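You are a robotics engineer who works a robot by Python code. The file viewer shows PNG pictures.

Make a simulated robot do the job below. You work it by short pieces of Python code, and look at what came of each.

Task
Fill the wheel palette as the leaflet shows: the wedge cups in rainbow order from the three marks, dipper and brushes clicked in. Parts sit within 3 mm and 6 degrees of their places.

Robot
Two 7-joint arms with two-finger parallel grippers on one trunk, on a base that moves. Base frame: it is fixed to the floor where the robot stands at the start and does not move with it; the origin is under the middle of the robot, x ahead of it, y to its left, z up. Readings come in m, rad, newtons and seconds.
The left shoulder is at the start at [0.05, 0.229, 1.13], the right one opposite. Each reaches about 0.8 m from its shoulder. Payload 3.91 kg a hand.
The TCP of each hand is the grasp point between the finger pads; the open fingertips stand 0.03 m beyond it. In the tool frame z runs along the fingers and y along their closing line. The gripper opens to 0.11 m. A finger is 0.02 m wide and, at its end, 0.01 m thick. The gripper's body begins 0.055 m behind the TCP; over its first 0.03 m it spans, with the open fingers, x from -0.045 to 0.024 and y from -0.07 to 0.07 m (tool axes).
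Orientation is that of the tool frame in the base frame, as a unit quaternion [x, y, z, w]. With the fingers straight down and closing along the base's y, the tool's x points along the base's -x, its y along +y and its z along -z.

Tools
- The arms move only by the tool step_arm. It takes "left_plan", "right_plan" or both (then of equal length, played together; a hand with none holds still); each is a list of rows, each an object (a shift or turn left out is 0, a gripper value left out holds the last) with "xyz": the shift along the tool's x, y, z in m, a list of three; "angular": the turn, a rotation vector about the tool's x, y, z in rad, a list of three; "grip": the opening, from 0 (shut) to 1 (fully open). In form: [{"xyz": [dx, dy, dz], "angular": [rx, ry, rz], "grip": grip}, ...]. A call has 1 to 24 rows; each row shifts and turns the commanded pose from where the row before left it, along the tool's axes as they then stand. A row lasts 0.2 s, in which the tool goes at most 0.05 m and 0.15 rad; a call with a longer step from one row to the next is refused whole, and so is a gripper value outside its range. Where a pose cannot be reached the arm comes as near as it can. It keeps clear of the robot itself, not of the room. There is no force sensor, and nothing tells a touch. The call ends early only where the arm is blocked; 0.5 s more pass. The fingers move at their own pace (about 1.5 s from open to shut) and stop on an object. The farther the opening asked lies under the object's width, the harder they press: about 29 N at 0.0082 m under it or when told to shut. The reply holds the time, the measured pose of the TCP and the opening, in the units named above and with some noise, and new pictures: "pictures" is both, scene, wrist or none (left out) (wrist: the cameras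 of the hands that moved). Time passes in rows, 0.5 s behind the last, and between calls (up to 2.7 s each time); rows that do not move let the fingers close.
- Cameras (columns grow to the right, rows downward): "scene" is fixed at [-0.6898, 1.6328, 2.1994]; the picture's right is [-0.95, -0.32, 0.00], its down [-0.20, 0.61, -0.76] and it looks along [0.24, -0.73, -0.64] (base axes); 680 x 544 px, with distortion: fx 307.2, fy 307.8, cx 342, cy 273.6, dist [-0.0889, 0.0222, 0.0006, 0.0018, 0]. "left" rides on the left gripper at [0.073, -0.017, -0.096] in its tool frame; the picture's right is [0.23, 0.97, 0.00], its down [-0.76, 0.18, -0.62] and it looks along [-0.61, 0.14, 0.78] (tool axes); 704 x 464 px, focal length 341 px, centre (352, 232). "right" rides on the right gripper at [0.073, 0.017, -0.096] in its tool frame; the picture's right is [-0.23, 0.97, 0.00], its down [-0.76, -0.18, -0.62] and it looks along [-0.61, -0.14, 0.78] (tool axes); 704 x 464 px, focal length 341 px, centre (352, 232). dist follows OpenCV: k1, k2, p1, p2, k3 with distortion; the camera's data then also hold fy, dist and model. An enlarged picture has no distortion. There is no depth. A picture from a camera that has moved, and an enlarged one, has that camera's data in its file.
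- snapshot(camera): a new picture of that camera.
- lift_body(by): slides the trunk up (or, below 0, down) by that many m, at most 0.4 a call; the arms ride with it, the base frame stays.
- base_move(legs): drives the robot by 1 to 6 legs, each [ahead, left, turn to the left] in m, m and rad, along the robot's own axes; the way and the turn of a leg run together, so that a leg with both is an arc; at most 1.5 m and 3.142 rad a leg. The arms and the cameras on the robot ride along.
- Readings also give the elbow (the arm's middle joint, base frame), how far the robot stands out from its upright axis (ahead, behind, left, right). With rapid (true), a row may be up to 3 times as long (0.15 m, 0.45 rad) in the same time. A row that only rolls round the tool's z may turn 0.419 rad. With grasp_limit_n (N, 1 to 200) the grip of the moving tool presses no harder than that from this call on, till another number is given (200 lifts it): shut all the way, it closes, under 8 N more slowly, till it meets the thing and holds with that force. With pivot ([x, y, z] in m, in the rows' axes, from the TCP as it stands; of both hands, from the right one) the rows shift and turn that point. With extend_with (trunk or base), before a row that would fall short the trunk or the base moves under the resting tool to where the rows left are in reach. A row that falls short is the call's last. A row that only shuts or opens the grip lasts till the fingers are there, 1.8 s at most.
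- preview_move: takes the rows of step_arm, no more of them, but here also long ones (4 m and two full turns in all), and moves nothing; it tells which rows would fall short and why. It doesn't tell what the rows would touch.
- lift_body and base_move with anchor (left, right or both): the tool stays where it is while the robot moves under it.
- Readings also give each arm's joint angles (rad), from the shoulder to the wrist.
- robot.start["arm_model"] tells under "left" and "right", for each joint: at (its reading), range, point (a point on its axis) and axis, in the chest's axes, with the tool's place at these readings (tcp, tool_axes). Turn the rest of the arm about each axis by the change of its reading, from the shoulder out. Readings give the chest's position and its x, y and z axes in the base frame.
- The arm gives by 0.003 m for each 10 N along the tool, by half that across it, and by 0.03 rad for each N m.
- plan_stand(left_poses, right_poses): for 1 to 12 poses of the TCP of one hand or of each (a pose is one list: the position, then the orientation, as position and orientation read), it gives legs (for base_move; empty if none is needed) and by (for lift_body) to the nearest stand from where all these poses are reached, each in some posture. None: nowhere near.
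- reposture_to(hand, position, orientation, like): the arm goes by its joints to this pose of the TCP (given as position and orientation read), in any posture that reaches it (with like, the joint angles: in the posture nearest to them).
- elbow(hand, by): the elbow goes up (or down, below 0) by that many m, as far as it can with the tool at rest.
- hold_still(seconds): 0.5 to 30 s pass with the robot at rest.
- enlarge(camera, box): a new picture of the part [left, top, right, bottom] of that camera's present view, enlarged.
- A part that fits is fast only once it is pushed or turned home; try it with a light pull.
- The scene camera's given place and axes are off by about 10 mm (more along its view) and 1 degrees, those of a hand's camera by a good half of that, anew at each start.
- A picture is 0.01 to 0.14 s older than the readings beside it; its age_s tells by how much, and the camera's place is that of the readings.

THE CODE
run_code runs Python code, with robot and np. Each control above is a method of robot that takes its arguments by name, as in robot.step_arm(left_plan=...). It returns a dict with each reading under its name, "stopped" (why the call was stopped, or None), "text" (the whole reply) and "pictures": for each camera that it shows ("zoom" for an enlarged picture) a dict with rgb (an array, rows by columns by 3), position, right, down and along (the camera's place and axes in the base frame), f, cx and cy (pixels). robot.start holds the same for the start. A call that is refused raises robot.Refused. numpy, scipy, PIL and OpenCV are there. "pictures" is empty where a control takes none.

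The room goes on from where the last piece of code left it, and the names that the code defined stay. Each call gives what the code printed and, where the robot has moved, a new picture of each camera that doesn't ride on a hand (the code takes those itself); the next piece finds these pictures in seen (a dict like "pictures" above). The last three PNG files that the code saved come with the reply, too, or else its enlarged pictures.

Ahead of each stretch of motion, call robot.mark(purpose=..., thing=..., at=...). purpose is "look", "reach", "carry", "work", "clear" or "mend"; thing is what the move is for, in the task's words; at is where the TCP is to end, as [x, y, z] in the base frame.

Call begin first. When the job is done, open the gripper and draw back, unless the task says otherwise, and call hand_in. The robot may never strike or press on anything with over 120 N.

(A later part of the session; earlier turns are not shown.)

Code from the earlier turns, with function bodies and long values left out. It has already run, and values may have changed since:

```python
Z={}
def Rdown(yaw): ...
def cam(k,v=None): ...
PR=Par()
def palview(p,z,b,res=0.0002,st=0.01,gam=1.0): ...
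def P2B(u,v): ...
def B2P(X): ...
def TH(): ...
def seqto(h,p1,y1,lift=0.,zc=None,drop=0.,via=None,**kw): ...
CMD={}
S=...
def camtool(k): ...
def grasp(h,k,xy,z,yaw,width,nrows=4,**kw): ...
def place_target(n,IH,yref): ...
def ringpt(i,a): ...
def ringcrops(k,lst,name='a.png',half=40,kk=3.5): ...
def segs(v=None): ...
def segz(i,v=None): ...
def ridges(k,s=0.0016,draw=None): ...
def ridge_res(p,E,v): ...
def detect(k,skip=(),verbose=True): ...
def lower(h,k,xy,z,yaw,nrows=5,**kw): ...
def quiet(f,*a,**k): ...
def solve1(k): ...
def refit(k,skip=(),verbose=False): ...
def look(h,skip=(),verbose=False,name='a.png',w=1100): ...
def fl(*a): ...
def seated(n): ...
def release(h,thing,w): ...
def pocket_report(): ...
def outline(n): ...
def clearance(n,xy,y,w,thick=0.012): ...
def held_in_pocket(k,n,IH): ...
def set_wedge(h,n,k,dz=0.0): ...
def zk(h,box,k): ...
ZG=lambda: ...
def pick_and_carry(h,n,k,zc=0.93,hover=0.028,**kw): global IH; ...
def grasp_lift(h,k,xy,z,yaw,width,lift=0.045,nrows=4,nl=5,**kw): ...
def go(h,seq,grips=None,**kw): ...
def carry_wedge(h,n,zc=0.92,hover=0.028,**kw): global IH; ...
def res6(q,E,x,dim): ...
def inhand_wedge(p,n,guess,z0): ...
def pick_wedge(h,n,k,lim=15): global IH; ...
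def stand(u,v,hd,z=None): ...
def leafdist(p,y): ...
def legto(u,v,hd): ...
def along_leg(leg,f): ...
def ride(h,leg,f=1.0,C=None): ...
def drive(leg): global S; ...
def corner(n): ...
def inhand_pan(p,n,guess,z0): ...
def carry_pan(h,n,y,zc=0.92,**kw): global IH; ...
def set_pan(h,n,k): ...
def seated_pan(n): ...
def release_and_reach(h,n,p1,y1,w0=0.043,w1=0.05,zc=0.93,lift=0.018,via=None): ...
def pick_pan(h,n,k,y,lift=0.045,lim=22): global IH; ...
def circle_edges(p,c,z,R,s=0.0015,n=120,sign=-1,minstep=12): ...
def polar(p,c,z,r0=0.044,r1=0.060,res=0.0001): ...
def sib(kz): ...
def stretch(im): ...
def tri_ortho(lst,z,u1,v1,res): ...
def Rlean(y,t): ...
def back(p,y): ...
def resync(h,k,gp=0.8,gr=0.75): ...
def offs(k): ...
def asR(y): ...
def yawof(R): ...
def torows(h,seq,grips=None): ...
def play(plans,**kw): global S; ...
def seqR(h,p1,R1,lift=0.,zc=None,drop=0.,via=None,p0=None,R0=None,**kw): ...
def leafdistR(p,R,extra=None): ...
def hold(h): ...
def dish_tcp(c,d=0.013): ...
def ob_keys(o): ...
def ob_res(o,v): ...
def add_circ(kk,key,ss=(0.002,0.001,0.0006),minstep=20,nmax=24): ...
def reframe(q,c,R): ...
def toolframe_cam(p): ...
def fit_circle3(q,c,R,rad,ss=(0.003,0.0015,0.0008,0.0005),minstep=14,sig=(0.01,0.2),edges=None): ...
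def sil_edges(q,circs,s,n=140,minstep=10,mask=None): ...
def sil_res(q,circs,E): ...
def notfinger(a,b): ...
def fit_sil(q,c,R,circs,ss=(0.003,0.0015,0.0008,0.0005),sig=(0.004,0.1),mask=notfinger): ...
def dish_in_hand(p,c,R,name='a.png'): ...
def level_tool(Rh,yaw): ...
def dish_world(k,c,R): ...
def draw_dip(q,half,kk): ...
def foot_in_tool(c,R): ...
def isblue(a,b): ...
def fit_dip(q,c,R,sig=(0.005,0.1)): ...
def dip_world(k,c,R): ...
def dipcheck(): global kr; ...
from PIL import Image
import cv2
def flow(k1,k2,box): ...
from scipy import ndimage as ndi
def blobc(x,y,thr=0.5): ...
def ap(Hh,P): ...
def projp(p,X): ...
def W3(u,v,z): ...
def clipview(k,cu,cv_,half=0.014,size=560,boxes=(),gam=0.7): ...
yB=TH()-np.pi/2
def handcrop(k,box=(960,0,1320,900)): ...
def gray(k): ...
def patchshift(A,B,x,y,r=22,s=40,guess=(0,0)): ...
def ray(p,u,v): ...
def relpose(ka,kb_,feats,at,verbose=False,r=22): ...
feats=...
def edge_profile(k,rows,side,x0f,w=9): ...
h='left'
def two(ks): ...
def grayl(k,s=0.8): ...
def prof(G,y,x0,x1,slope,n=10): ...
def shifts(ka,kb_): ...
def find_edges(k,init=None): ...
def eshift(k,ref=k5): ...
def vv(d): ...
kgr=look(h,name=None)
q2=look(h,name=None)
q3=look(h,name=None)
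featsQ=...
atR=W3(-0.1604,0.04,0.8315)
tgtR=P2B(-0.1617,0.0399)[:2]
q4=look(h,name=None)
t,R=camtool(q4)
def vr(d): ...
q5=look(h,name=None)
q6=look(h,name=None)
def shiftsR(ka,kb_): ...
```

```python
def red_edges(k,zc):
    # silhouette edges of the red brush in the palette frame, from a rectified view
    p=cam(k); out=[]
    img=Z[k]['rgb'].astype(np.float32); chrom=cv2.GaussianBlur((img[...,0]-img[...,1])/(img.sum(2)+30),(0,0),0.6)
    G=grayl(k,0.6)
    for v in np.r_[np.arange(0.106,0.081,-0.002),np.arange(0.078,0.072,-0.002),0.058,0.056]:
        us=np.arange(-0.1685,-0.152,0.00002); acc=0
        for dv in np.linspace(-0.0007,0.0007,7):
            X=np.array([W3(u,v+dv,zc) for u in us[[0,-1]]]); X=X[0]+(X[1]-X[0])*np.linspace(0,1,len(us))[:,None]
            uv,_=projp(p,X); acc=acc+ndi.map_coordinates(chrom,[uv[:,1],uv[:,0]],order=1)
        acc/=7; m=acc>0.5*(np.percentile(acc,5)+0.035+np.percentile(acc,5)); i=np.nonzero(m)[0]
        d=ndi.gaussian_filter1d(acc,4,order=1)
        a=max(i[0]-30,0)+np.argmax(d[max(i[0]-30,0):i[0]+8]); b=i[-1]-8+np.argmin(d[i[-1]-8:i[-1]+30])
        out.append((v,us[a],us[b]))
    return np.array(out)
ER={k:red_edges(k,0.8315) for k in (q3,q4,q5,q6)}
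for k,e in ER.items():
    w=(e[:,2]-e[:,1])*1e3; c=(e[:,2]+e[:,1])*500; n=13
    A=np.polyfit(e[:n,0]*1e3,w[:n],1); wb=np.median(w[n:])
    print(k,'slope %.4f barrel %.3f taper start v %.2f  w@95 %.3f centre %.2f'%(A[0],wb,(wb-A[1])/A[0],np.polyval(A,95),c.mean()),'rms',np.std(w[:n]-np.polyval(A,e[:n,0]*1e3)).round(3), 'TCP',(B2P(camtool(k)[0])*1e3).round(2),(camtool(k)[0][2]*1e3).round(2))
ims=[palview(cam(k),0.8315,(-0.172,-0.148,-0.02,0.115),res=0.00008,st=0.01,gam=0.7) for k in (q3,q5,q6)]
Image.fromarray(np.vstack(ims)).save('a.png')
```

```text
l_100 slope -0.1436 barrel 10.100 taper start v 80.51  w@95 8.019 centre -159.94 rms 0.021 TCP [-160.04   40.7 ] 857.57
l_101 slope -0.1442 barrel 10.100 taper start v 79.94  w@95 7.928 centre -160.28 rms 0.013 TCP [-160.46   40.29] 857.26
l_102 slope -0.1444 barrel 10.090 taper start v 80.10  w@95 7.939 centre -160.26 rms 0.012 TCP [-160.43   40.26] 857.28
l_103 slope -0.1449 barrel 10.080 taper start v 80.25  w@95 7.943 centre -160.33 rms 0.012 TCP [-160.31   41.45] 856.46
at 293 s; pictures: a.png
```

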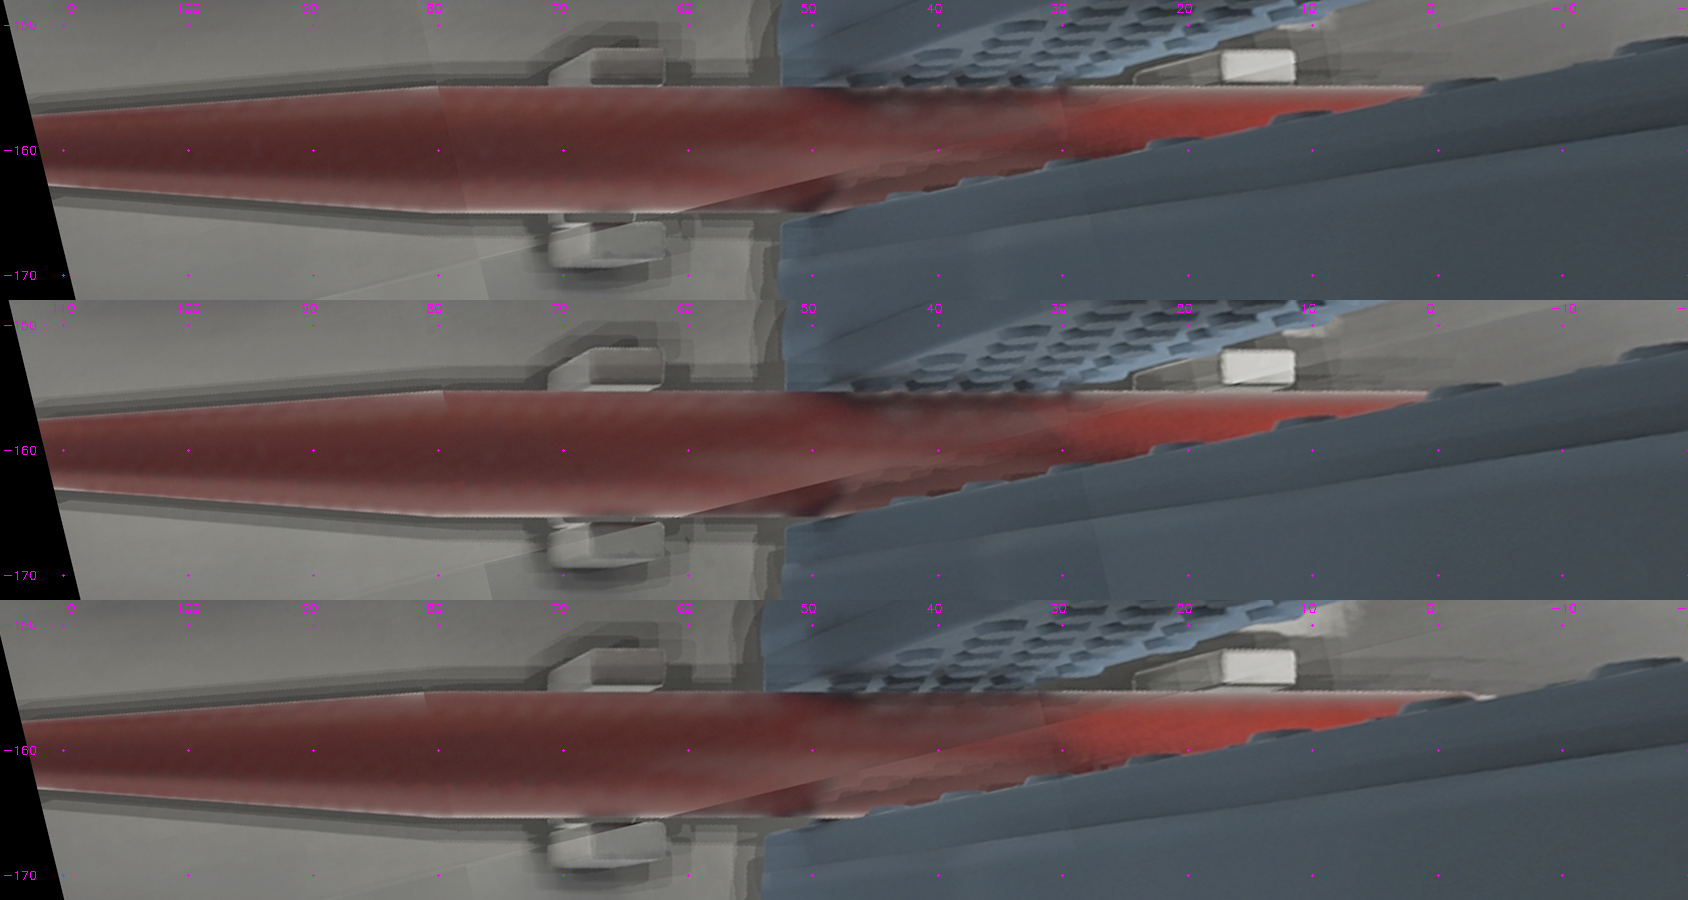

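```python
endL=np.r_[P2B(-0.13,0.24)[:2],1.03]
robot.mark(purpose='clear',thing='red brush',at=fl(*endL))
play({h:([(np.r_[vr(0.002),0.8564],yB)],{0:0.0165})})
q7=look(h,name=None); relpose(q4,q7,featsQ,atR); print(S['left_grip_width'])
e=red_edges(q7,0.8315); w=(e[:,2]-e[:,1])*1e3; A=np.polyfit(e[:13,0]*1e3,w[:13],1); wb=np.median(w[13:]); print('taper start',(wb-A[1])/A[0],'w95',np.polyval(A,95),'centre',(e[:,2]+e[:,1]).mean()*500)
Image.fromarray(palview(cam(q7),0.8318,(-0.21,-0.135,-0.04,0.13),res=0.00012,st=0.01,gam=0.8)).save('b.png')
sq=seqto(h,endL,TH()-np.radians(70),lift=0.06)
pp=CMD[h]['p']
for s in sq:
    print(B2P(s[0]).round(4),s[0][2].round(4),round(np.degrees(s[1]-TH()),1), 'step',round(np.linalg.norm(s[0]-pp),4)); pp=s[0]
```

```text
left pal-frame [-0.158   0.0415] z 0.8564 psi -90.0 err mm [3.4 1.  0. ] rot [0.002 0.003 0.001] w 0.0169 q [1.148, 0.668, -1.468, 2.276, 1.218, -1.662, 0.175] elb [0.54, 0.5766, 1.025] chest z 1.1295
l_104 blue(6) 1.5 -0.6 -0.4d; bv(8) 1.5 -0.9 -0.1d; violet(4) 1.6 -1.0 -0.0d; ochre(54) 1.0 -0.3
ridges 4
rms 0.85 bad [('l_45', 'ridge', 2.7), ('l_60', 'ridge', 2.8), ('l_61', 'ridge', 2.9)]
noise [ 0.0001 -0.001   0.0004 -0.0005 -0.      0.0005] tool-cmd mm [ 2.   1.1 -0.2] rot [ 0.002   0.0053 -0.0008]
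l_101 -> l_104 n 16 shift uvz mm [ 1.07  2.01 -1.37] sd [0.02 0.02 0.03] rot uvz [0.0077 0.0062 0.0012] rms 0.27
0.0169
taper start 80.07008086253367 w95 7.929615384612314 centre -160.3536842105295
[-0.1615  0.0419] 0.8695 -90.0 step 0.0131
[-0.1615  0.0419] 0.8991 -90.0 step 0.0295
[-0.1583  0.0623] 0.9281 -88.0 step 0.0356
[-0.1526  0.0975] 0.9483 -84.4 step 0.041
[-0.147   0.1328] 0.9685 -80.8 step 0.041
[-0.1414  0.1681] 0.9887 -77.3 step 0.041
[-0.1358  0.2033] 1.009 -73.7 step 0.041
[-0.1318  0.2287] 1.0235 -71.1 step 0.0295
[-0.13  0.24] 1.03 -70.0 step 0.0131
at 294 s; pictures: scene, b.png
```

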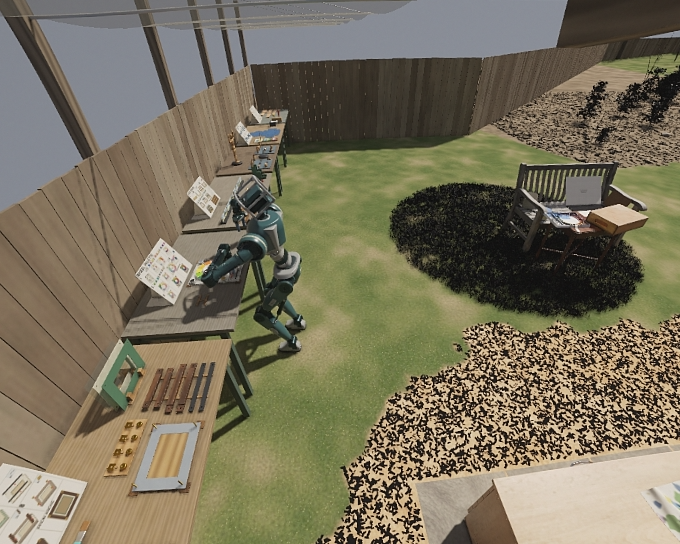

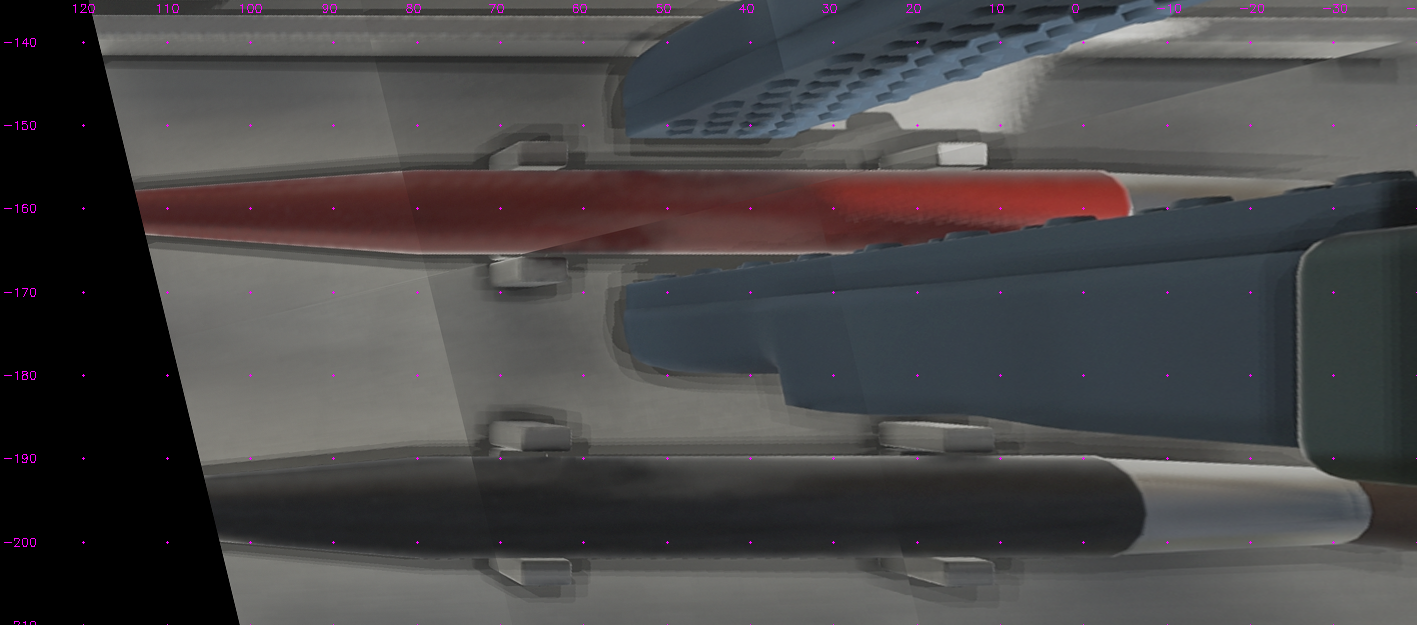

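```python
go(h,sq,{3:0.11},grasp_limit_n=200)
robot_S=S
kf=look(h,name=None)
im=Image.fromarray(Z[kf]['rgb']); im.thumbnail((1700,1700)); im.save('a.png')
Image.fromarray(palview(cam(kf),0.839,(-0.24,0.16,-0.16,0.16),res=0.0003,st=0.02,gam=0.7)).save('b.png')
print(S['left_grip_width'],S['right_grip_width'])
pocket_report()
```

```text
rows 9
every row is in reach
left pal-frame [-0.1284  0.2396] z 1.0307 psi -70.0 err mm [1.6 0.3 0.7] rot [-0.003 -0.001  0.004] w 0.1099 q [1.382, 1.403, -0.997, 2.34, 1.827, -1.868, -0.08] elb [0.3504, 0.6603, 1.1261] chest z 1.1295
l_105 blue(8) 0.5 1.6 -0.0d; yellow(4) 0.1 1.6 0.1d; bv(8) 0.6 1.6 0.0d; violet(8) 0.6 1.7 0.1d; rv(8) 0.5 1.9 0.0d; yg(8) 0.1 1.6 -0.1d; green(8) 0.3 1.6 -0.1d; teal(8) 0.4 1.5 0.0d; black(72) 0.3 1.6; ochre(68) 0.7 1.6
ridges 11
rms 0.86 bad [('l_45', 'ridge', 2.7), ('l_60', 'ridge', 2.9), ('l_61', 'ridge', 2.9)]
noise [-0.0015 -0.     -0.0007  0.0007  0.     -0.0005] tool-cmd mm [0.6 1.1 0.2] rot [-0.002  -0.0026  0.0009]
0.1099 0.0718
   blue [-0.45 -0.45] -0.05 deg;   red [ 0.05 -0.6 ] -0.02 deg;   yellow [ 0.31 -0.33] 0.20 deg;   ro [ 0.14 -0.56] -0.01 deg;   orange [-0.48 -0.35] 0.02 deg;   bv [ 0.04 -0.11] -0.05 deg;   violet [ 0.4  -0.15] 0.07 deg;   rv [-0.53 -0.56] 0.16 deg;   yg [ 0.15 -0.39] -0.05 deg;   green [-0.23  0.38] 0.03 deg;   teal [ 0.3 -0.4] -0.13 deg;   yo [-0.04 -0.36] -0.11 deg; ZW-ZT 4.15
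at 296 s; pictures: scene, a.png, b.png
```

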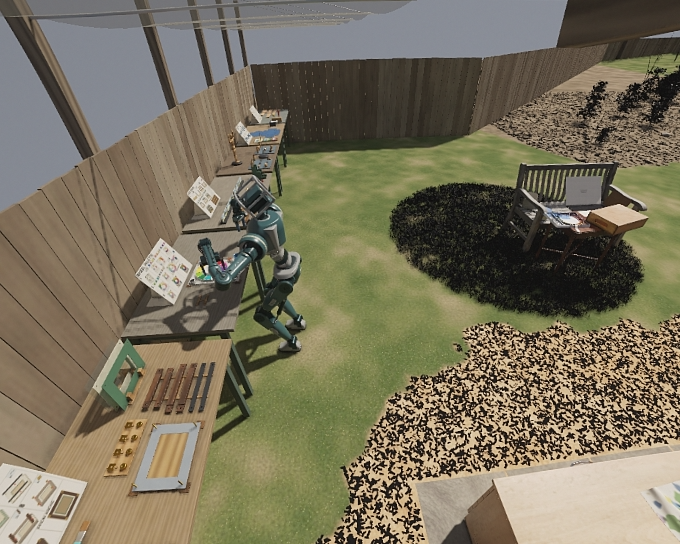

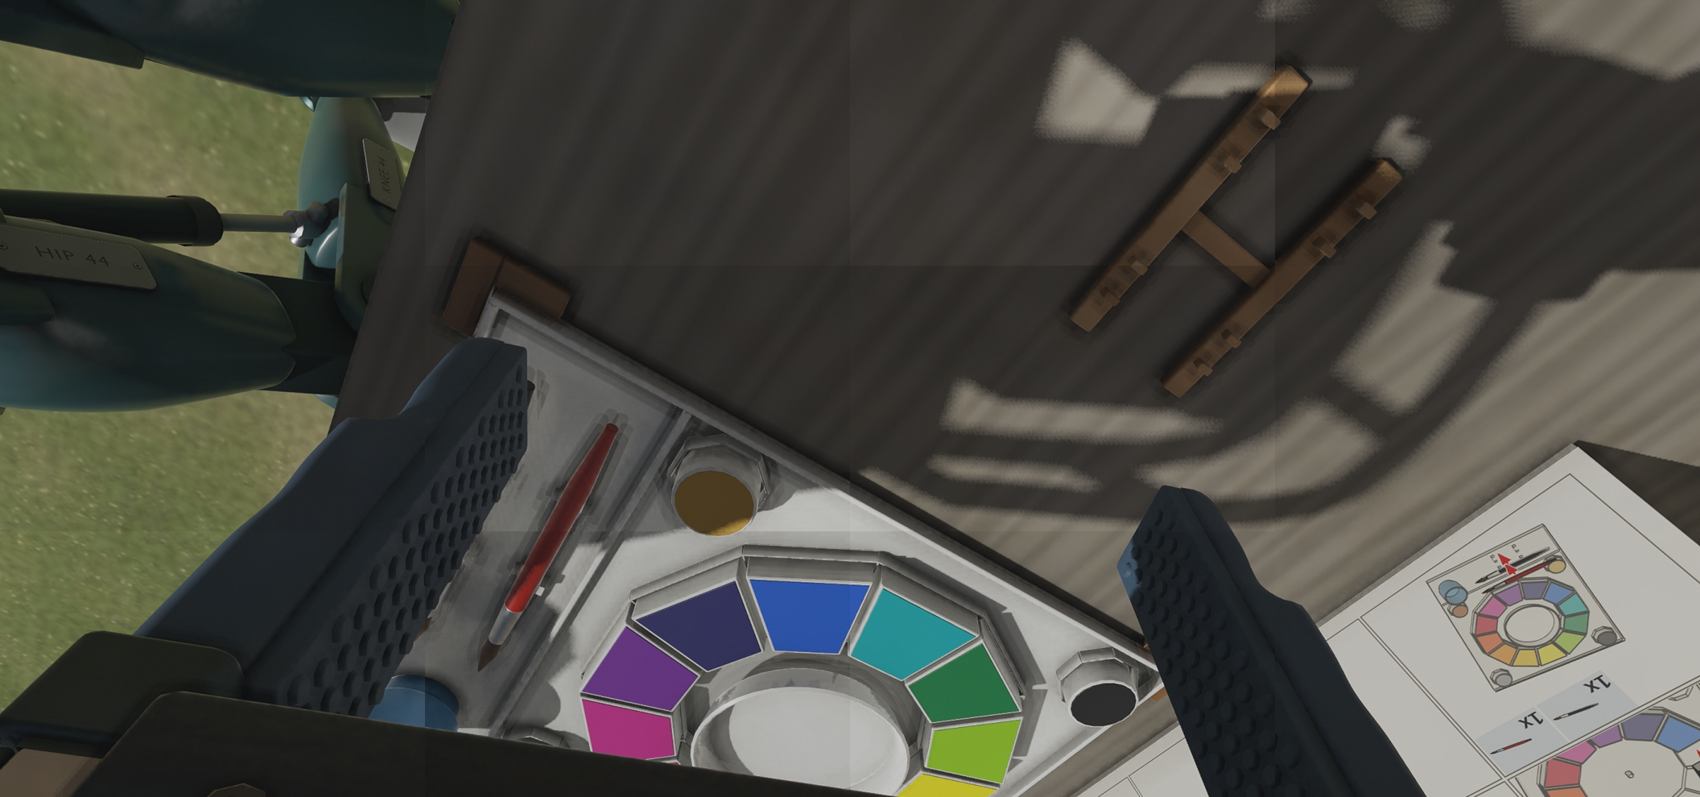

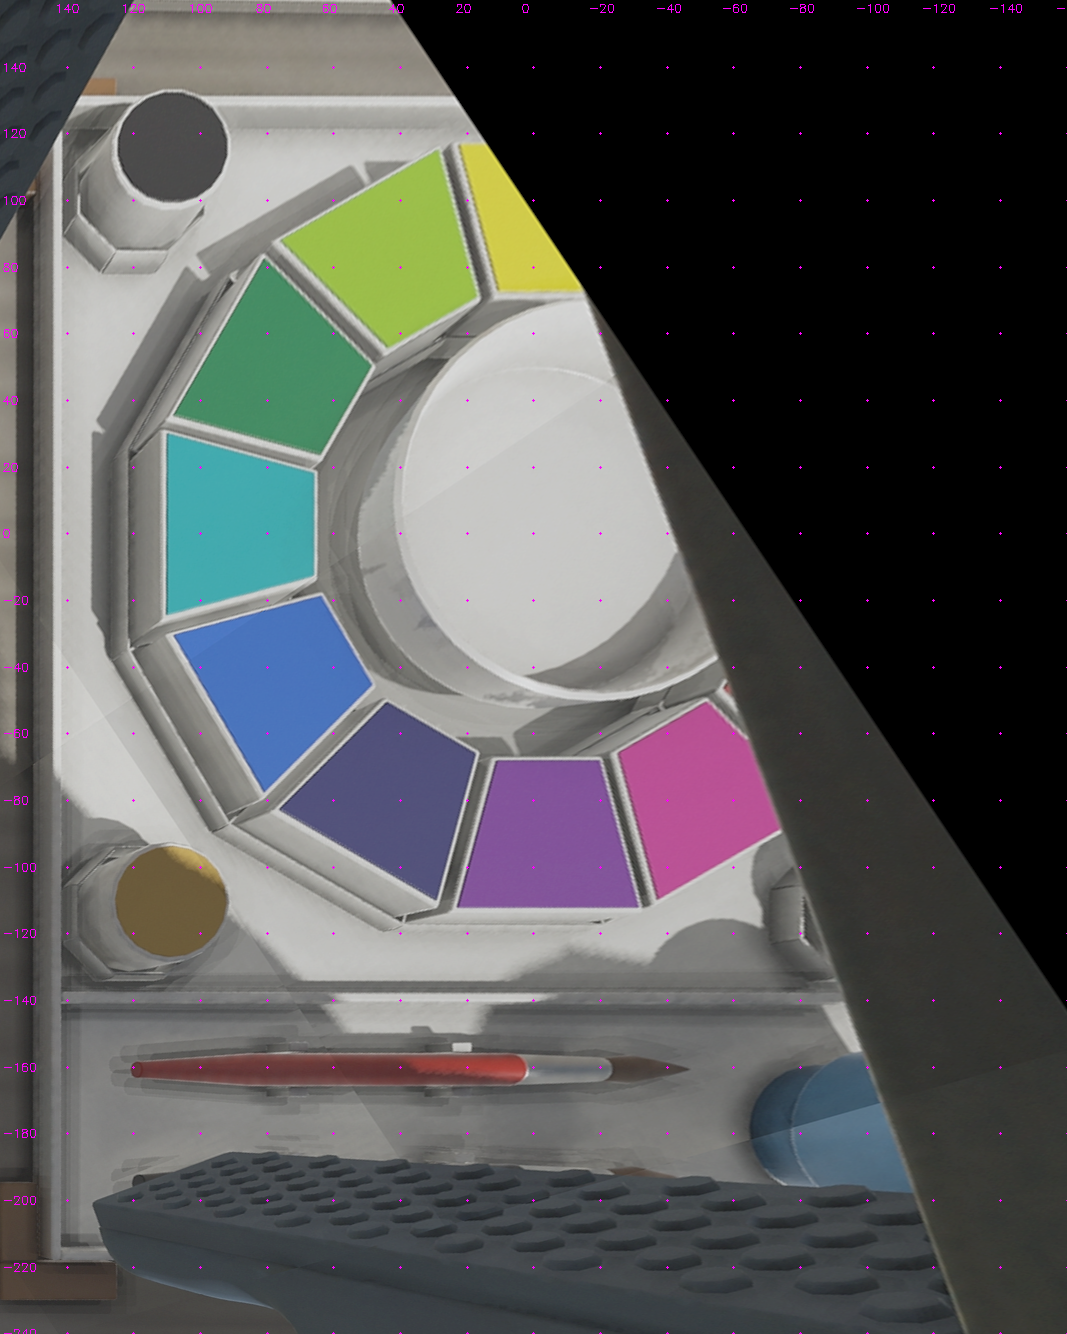

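```python
r=robot.snapshot(camera='right'); p=r['pictures']['right']
Image.fromarray(p['rgb']).resize((1408,928),Image.LANCZOS).save('a.png')
z=robot.enlarge(camera='scene',box=[165,225,275,313])['pictures']['zoom']
Image.fromarray(z['rgb']).resize((1360,1088),Image.LANCZOS).save('b.png')
for k in ['black@p','sienna@p','ochre@p','grey@p','dish']:
    try: print(k, PR[k])
    except Exception as e:
        try: print(k, PR.v[k])
        except Exception as e2: print(k,'n/a')
```

```text
black@p [0.847  0.4605]
sienna@p [0.7304 0.167 ]
ochre@p [0.6421 0.3725]
grey@p [0.9354 0.2559]
dish [0.7648 0.7613 0.8512 0.0569]
at 296 s; pictures: a.png, b.png
```

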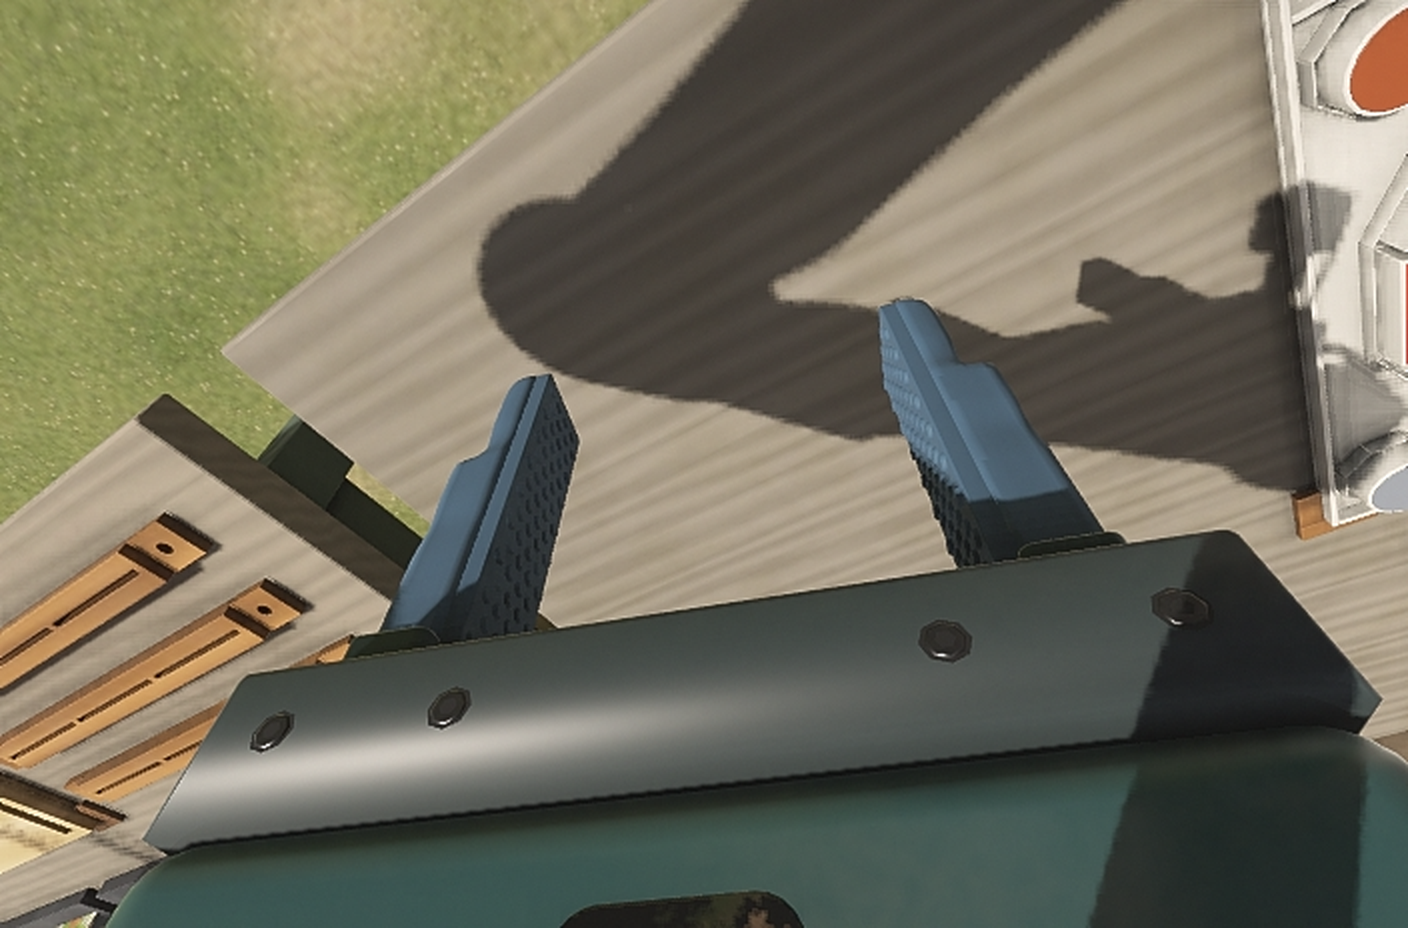

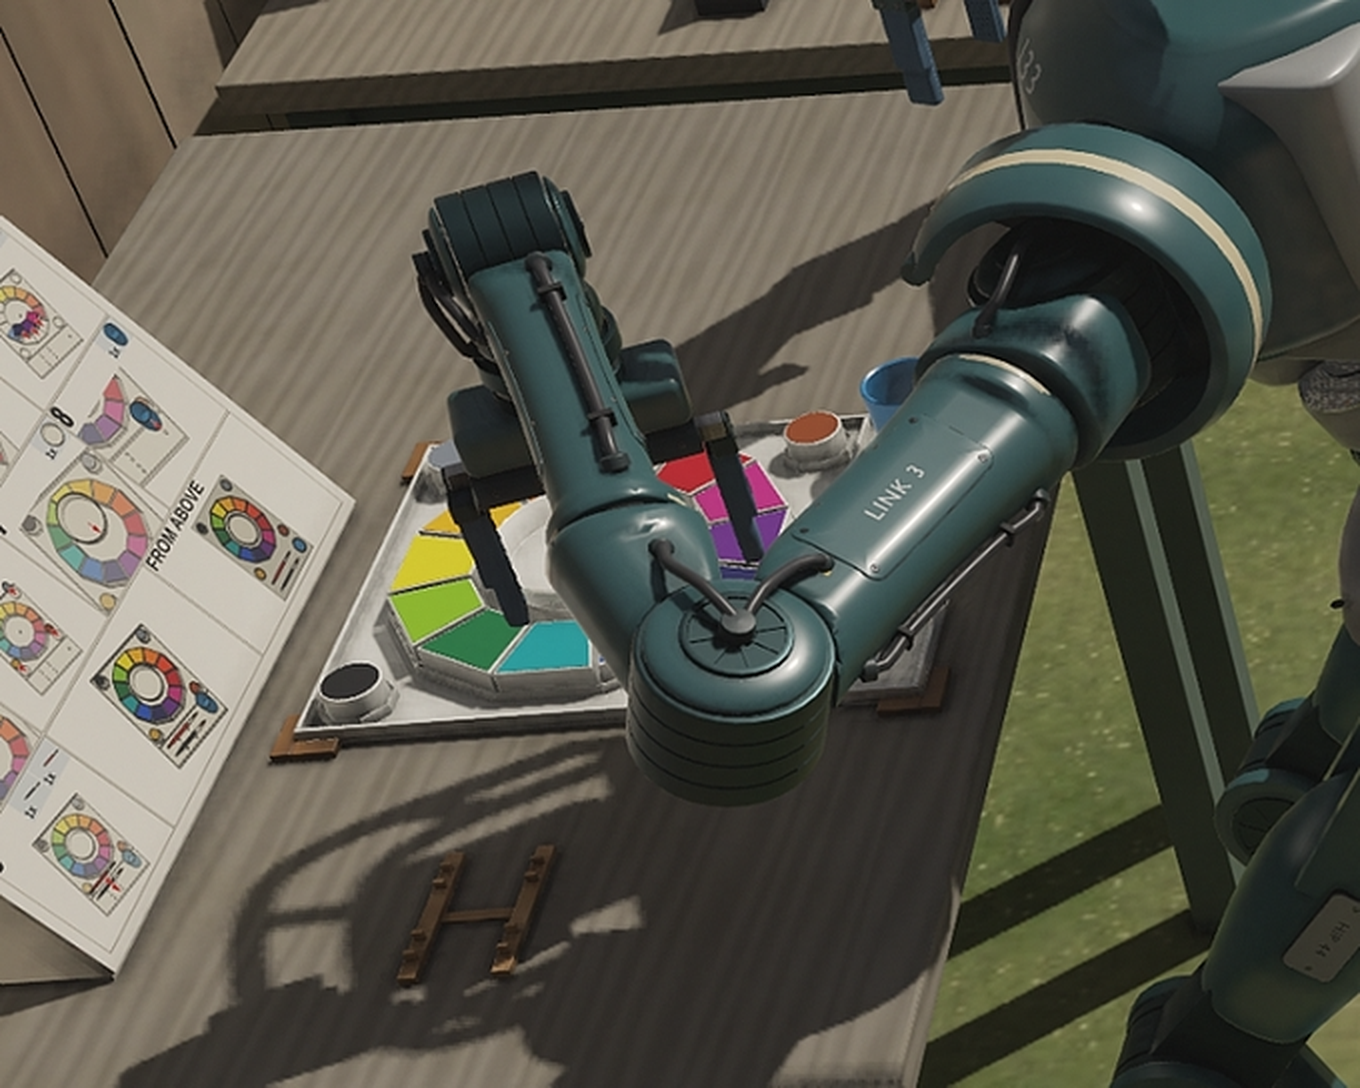

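```python
kq=look('right',name=None)
p=cam(kq); print(p['rgb'].shape)
ims=[]
for (cu,cv_) in ((0.112,-0.112),(-0.112,-0.112)):
    X=W3(cu,cv_,0.835); (uv,),(zc,)=projp(p,X); hh=0.04*p['f']/zc; size=750; s=size/(2*hh)
    M=np.array([[s,0,size/2-s*uv[0]],[0,s,size/2-s*uv[1]]])
    im=cv2.warpAffine(p['rgb'],M,(size,size),flags=cv2.INTER_CUBIC)
    for a in np.linspace(0,2*np.pi,36,endpoint=False):
        (q,),_=projp(p,W3(cu+0.0172*np.cos(a),cv_+0.0172*np.sin(a),float(PR['ZQ'][0]))); q=M@np.r_[q,1]
        cv2.circle(im,(int(round(q[0])),int(round(q[1]))),2,(255,0,255),-1)
    ims.append(im)
Image.fromarray(np.hstack(ims)).save('a.png')
print(PR['ZQ'],[(k,(B2P(PR[k+'@p'])*1e3).round(1)) for k in ('black','sienna','ochre','grey')])
```

```text
r_106 
ridges 8
rms 0.86 bad [('l_45', 'ridge', 2.7), ('l_60', 'ridge', 2.9), ('l_61', 'ridge', 2.9)]
noise [-0.0016  0.     -0.0002  0.0036 -0.0016  0.0018] tool-cmd mm [2.2 0.2 1.6] rot [ 0.0008 -0.0033  0.0056]
(990, 2112, 3)
[0.843] [('black', array([111.8, 111.1])), ('sienna', array([-111.5, -112. ])), ('ochre', array([-111.2,  111.6])), ('grey', array([ 111.9, -111.8]))]
at 296 s; pictures: a.png
```

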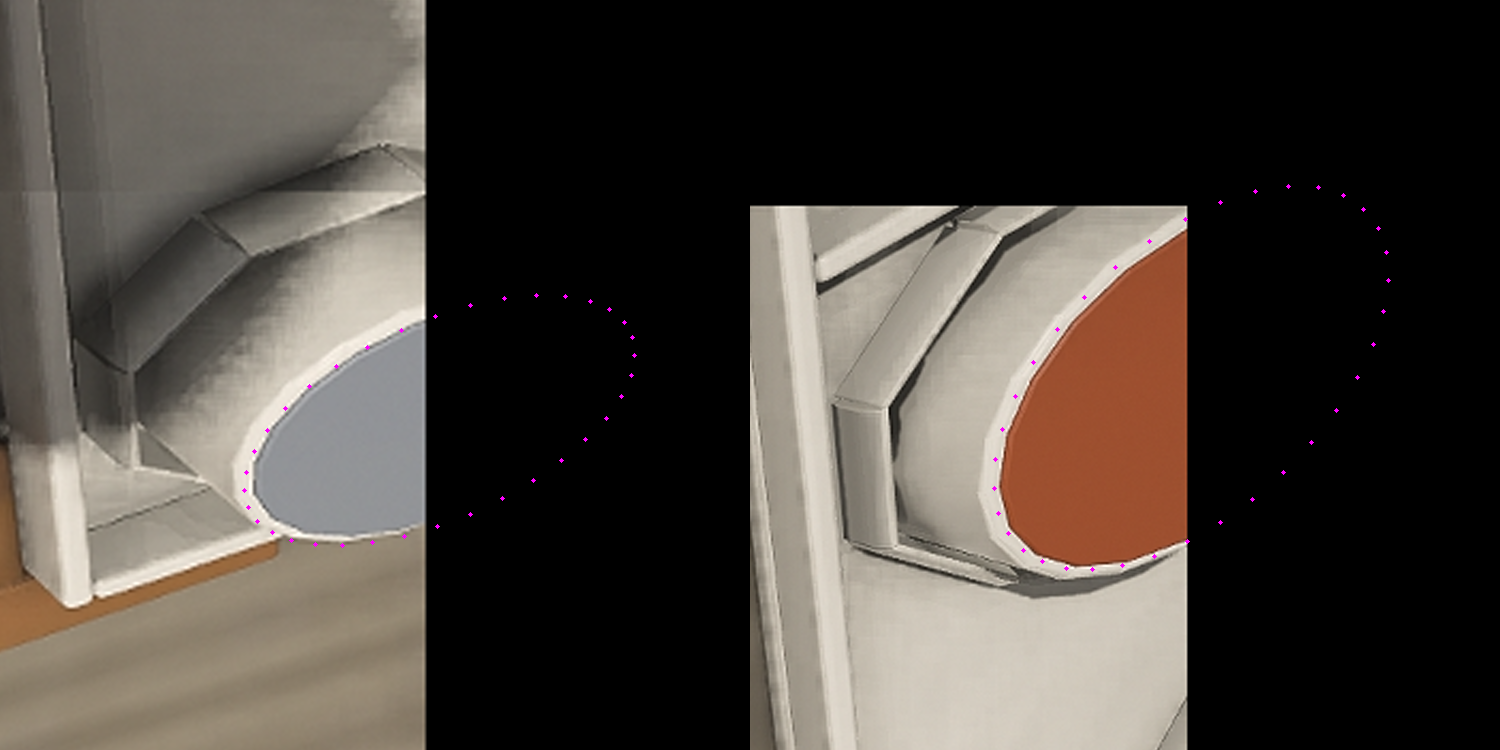

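Request:
hand_in()

```text
Handed in.
```

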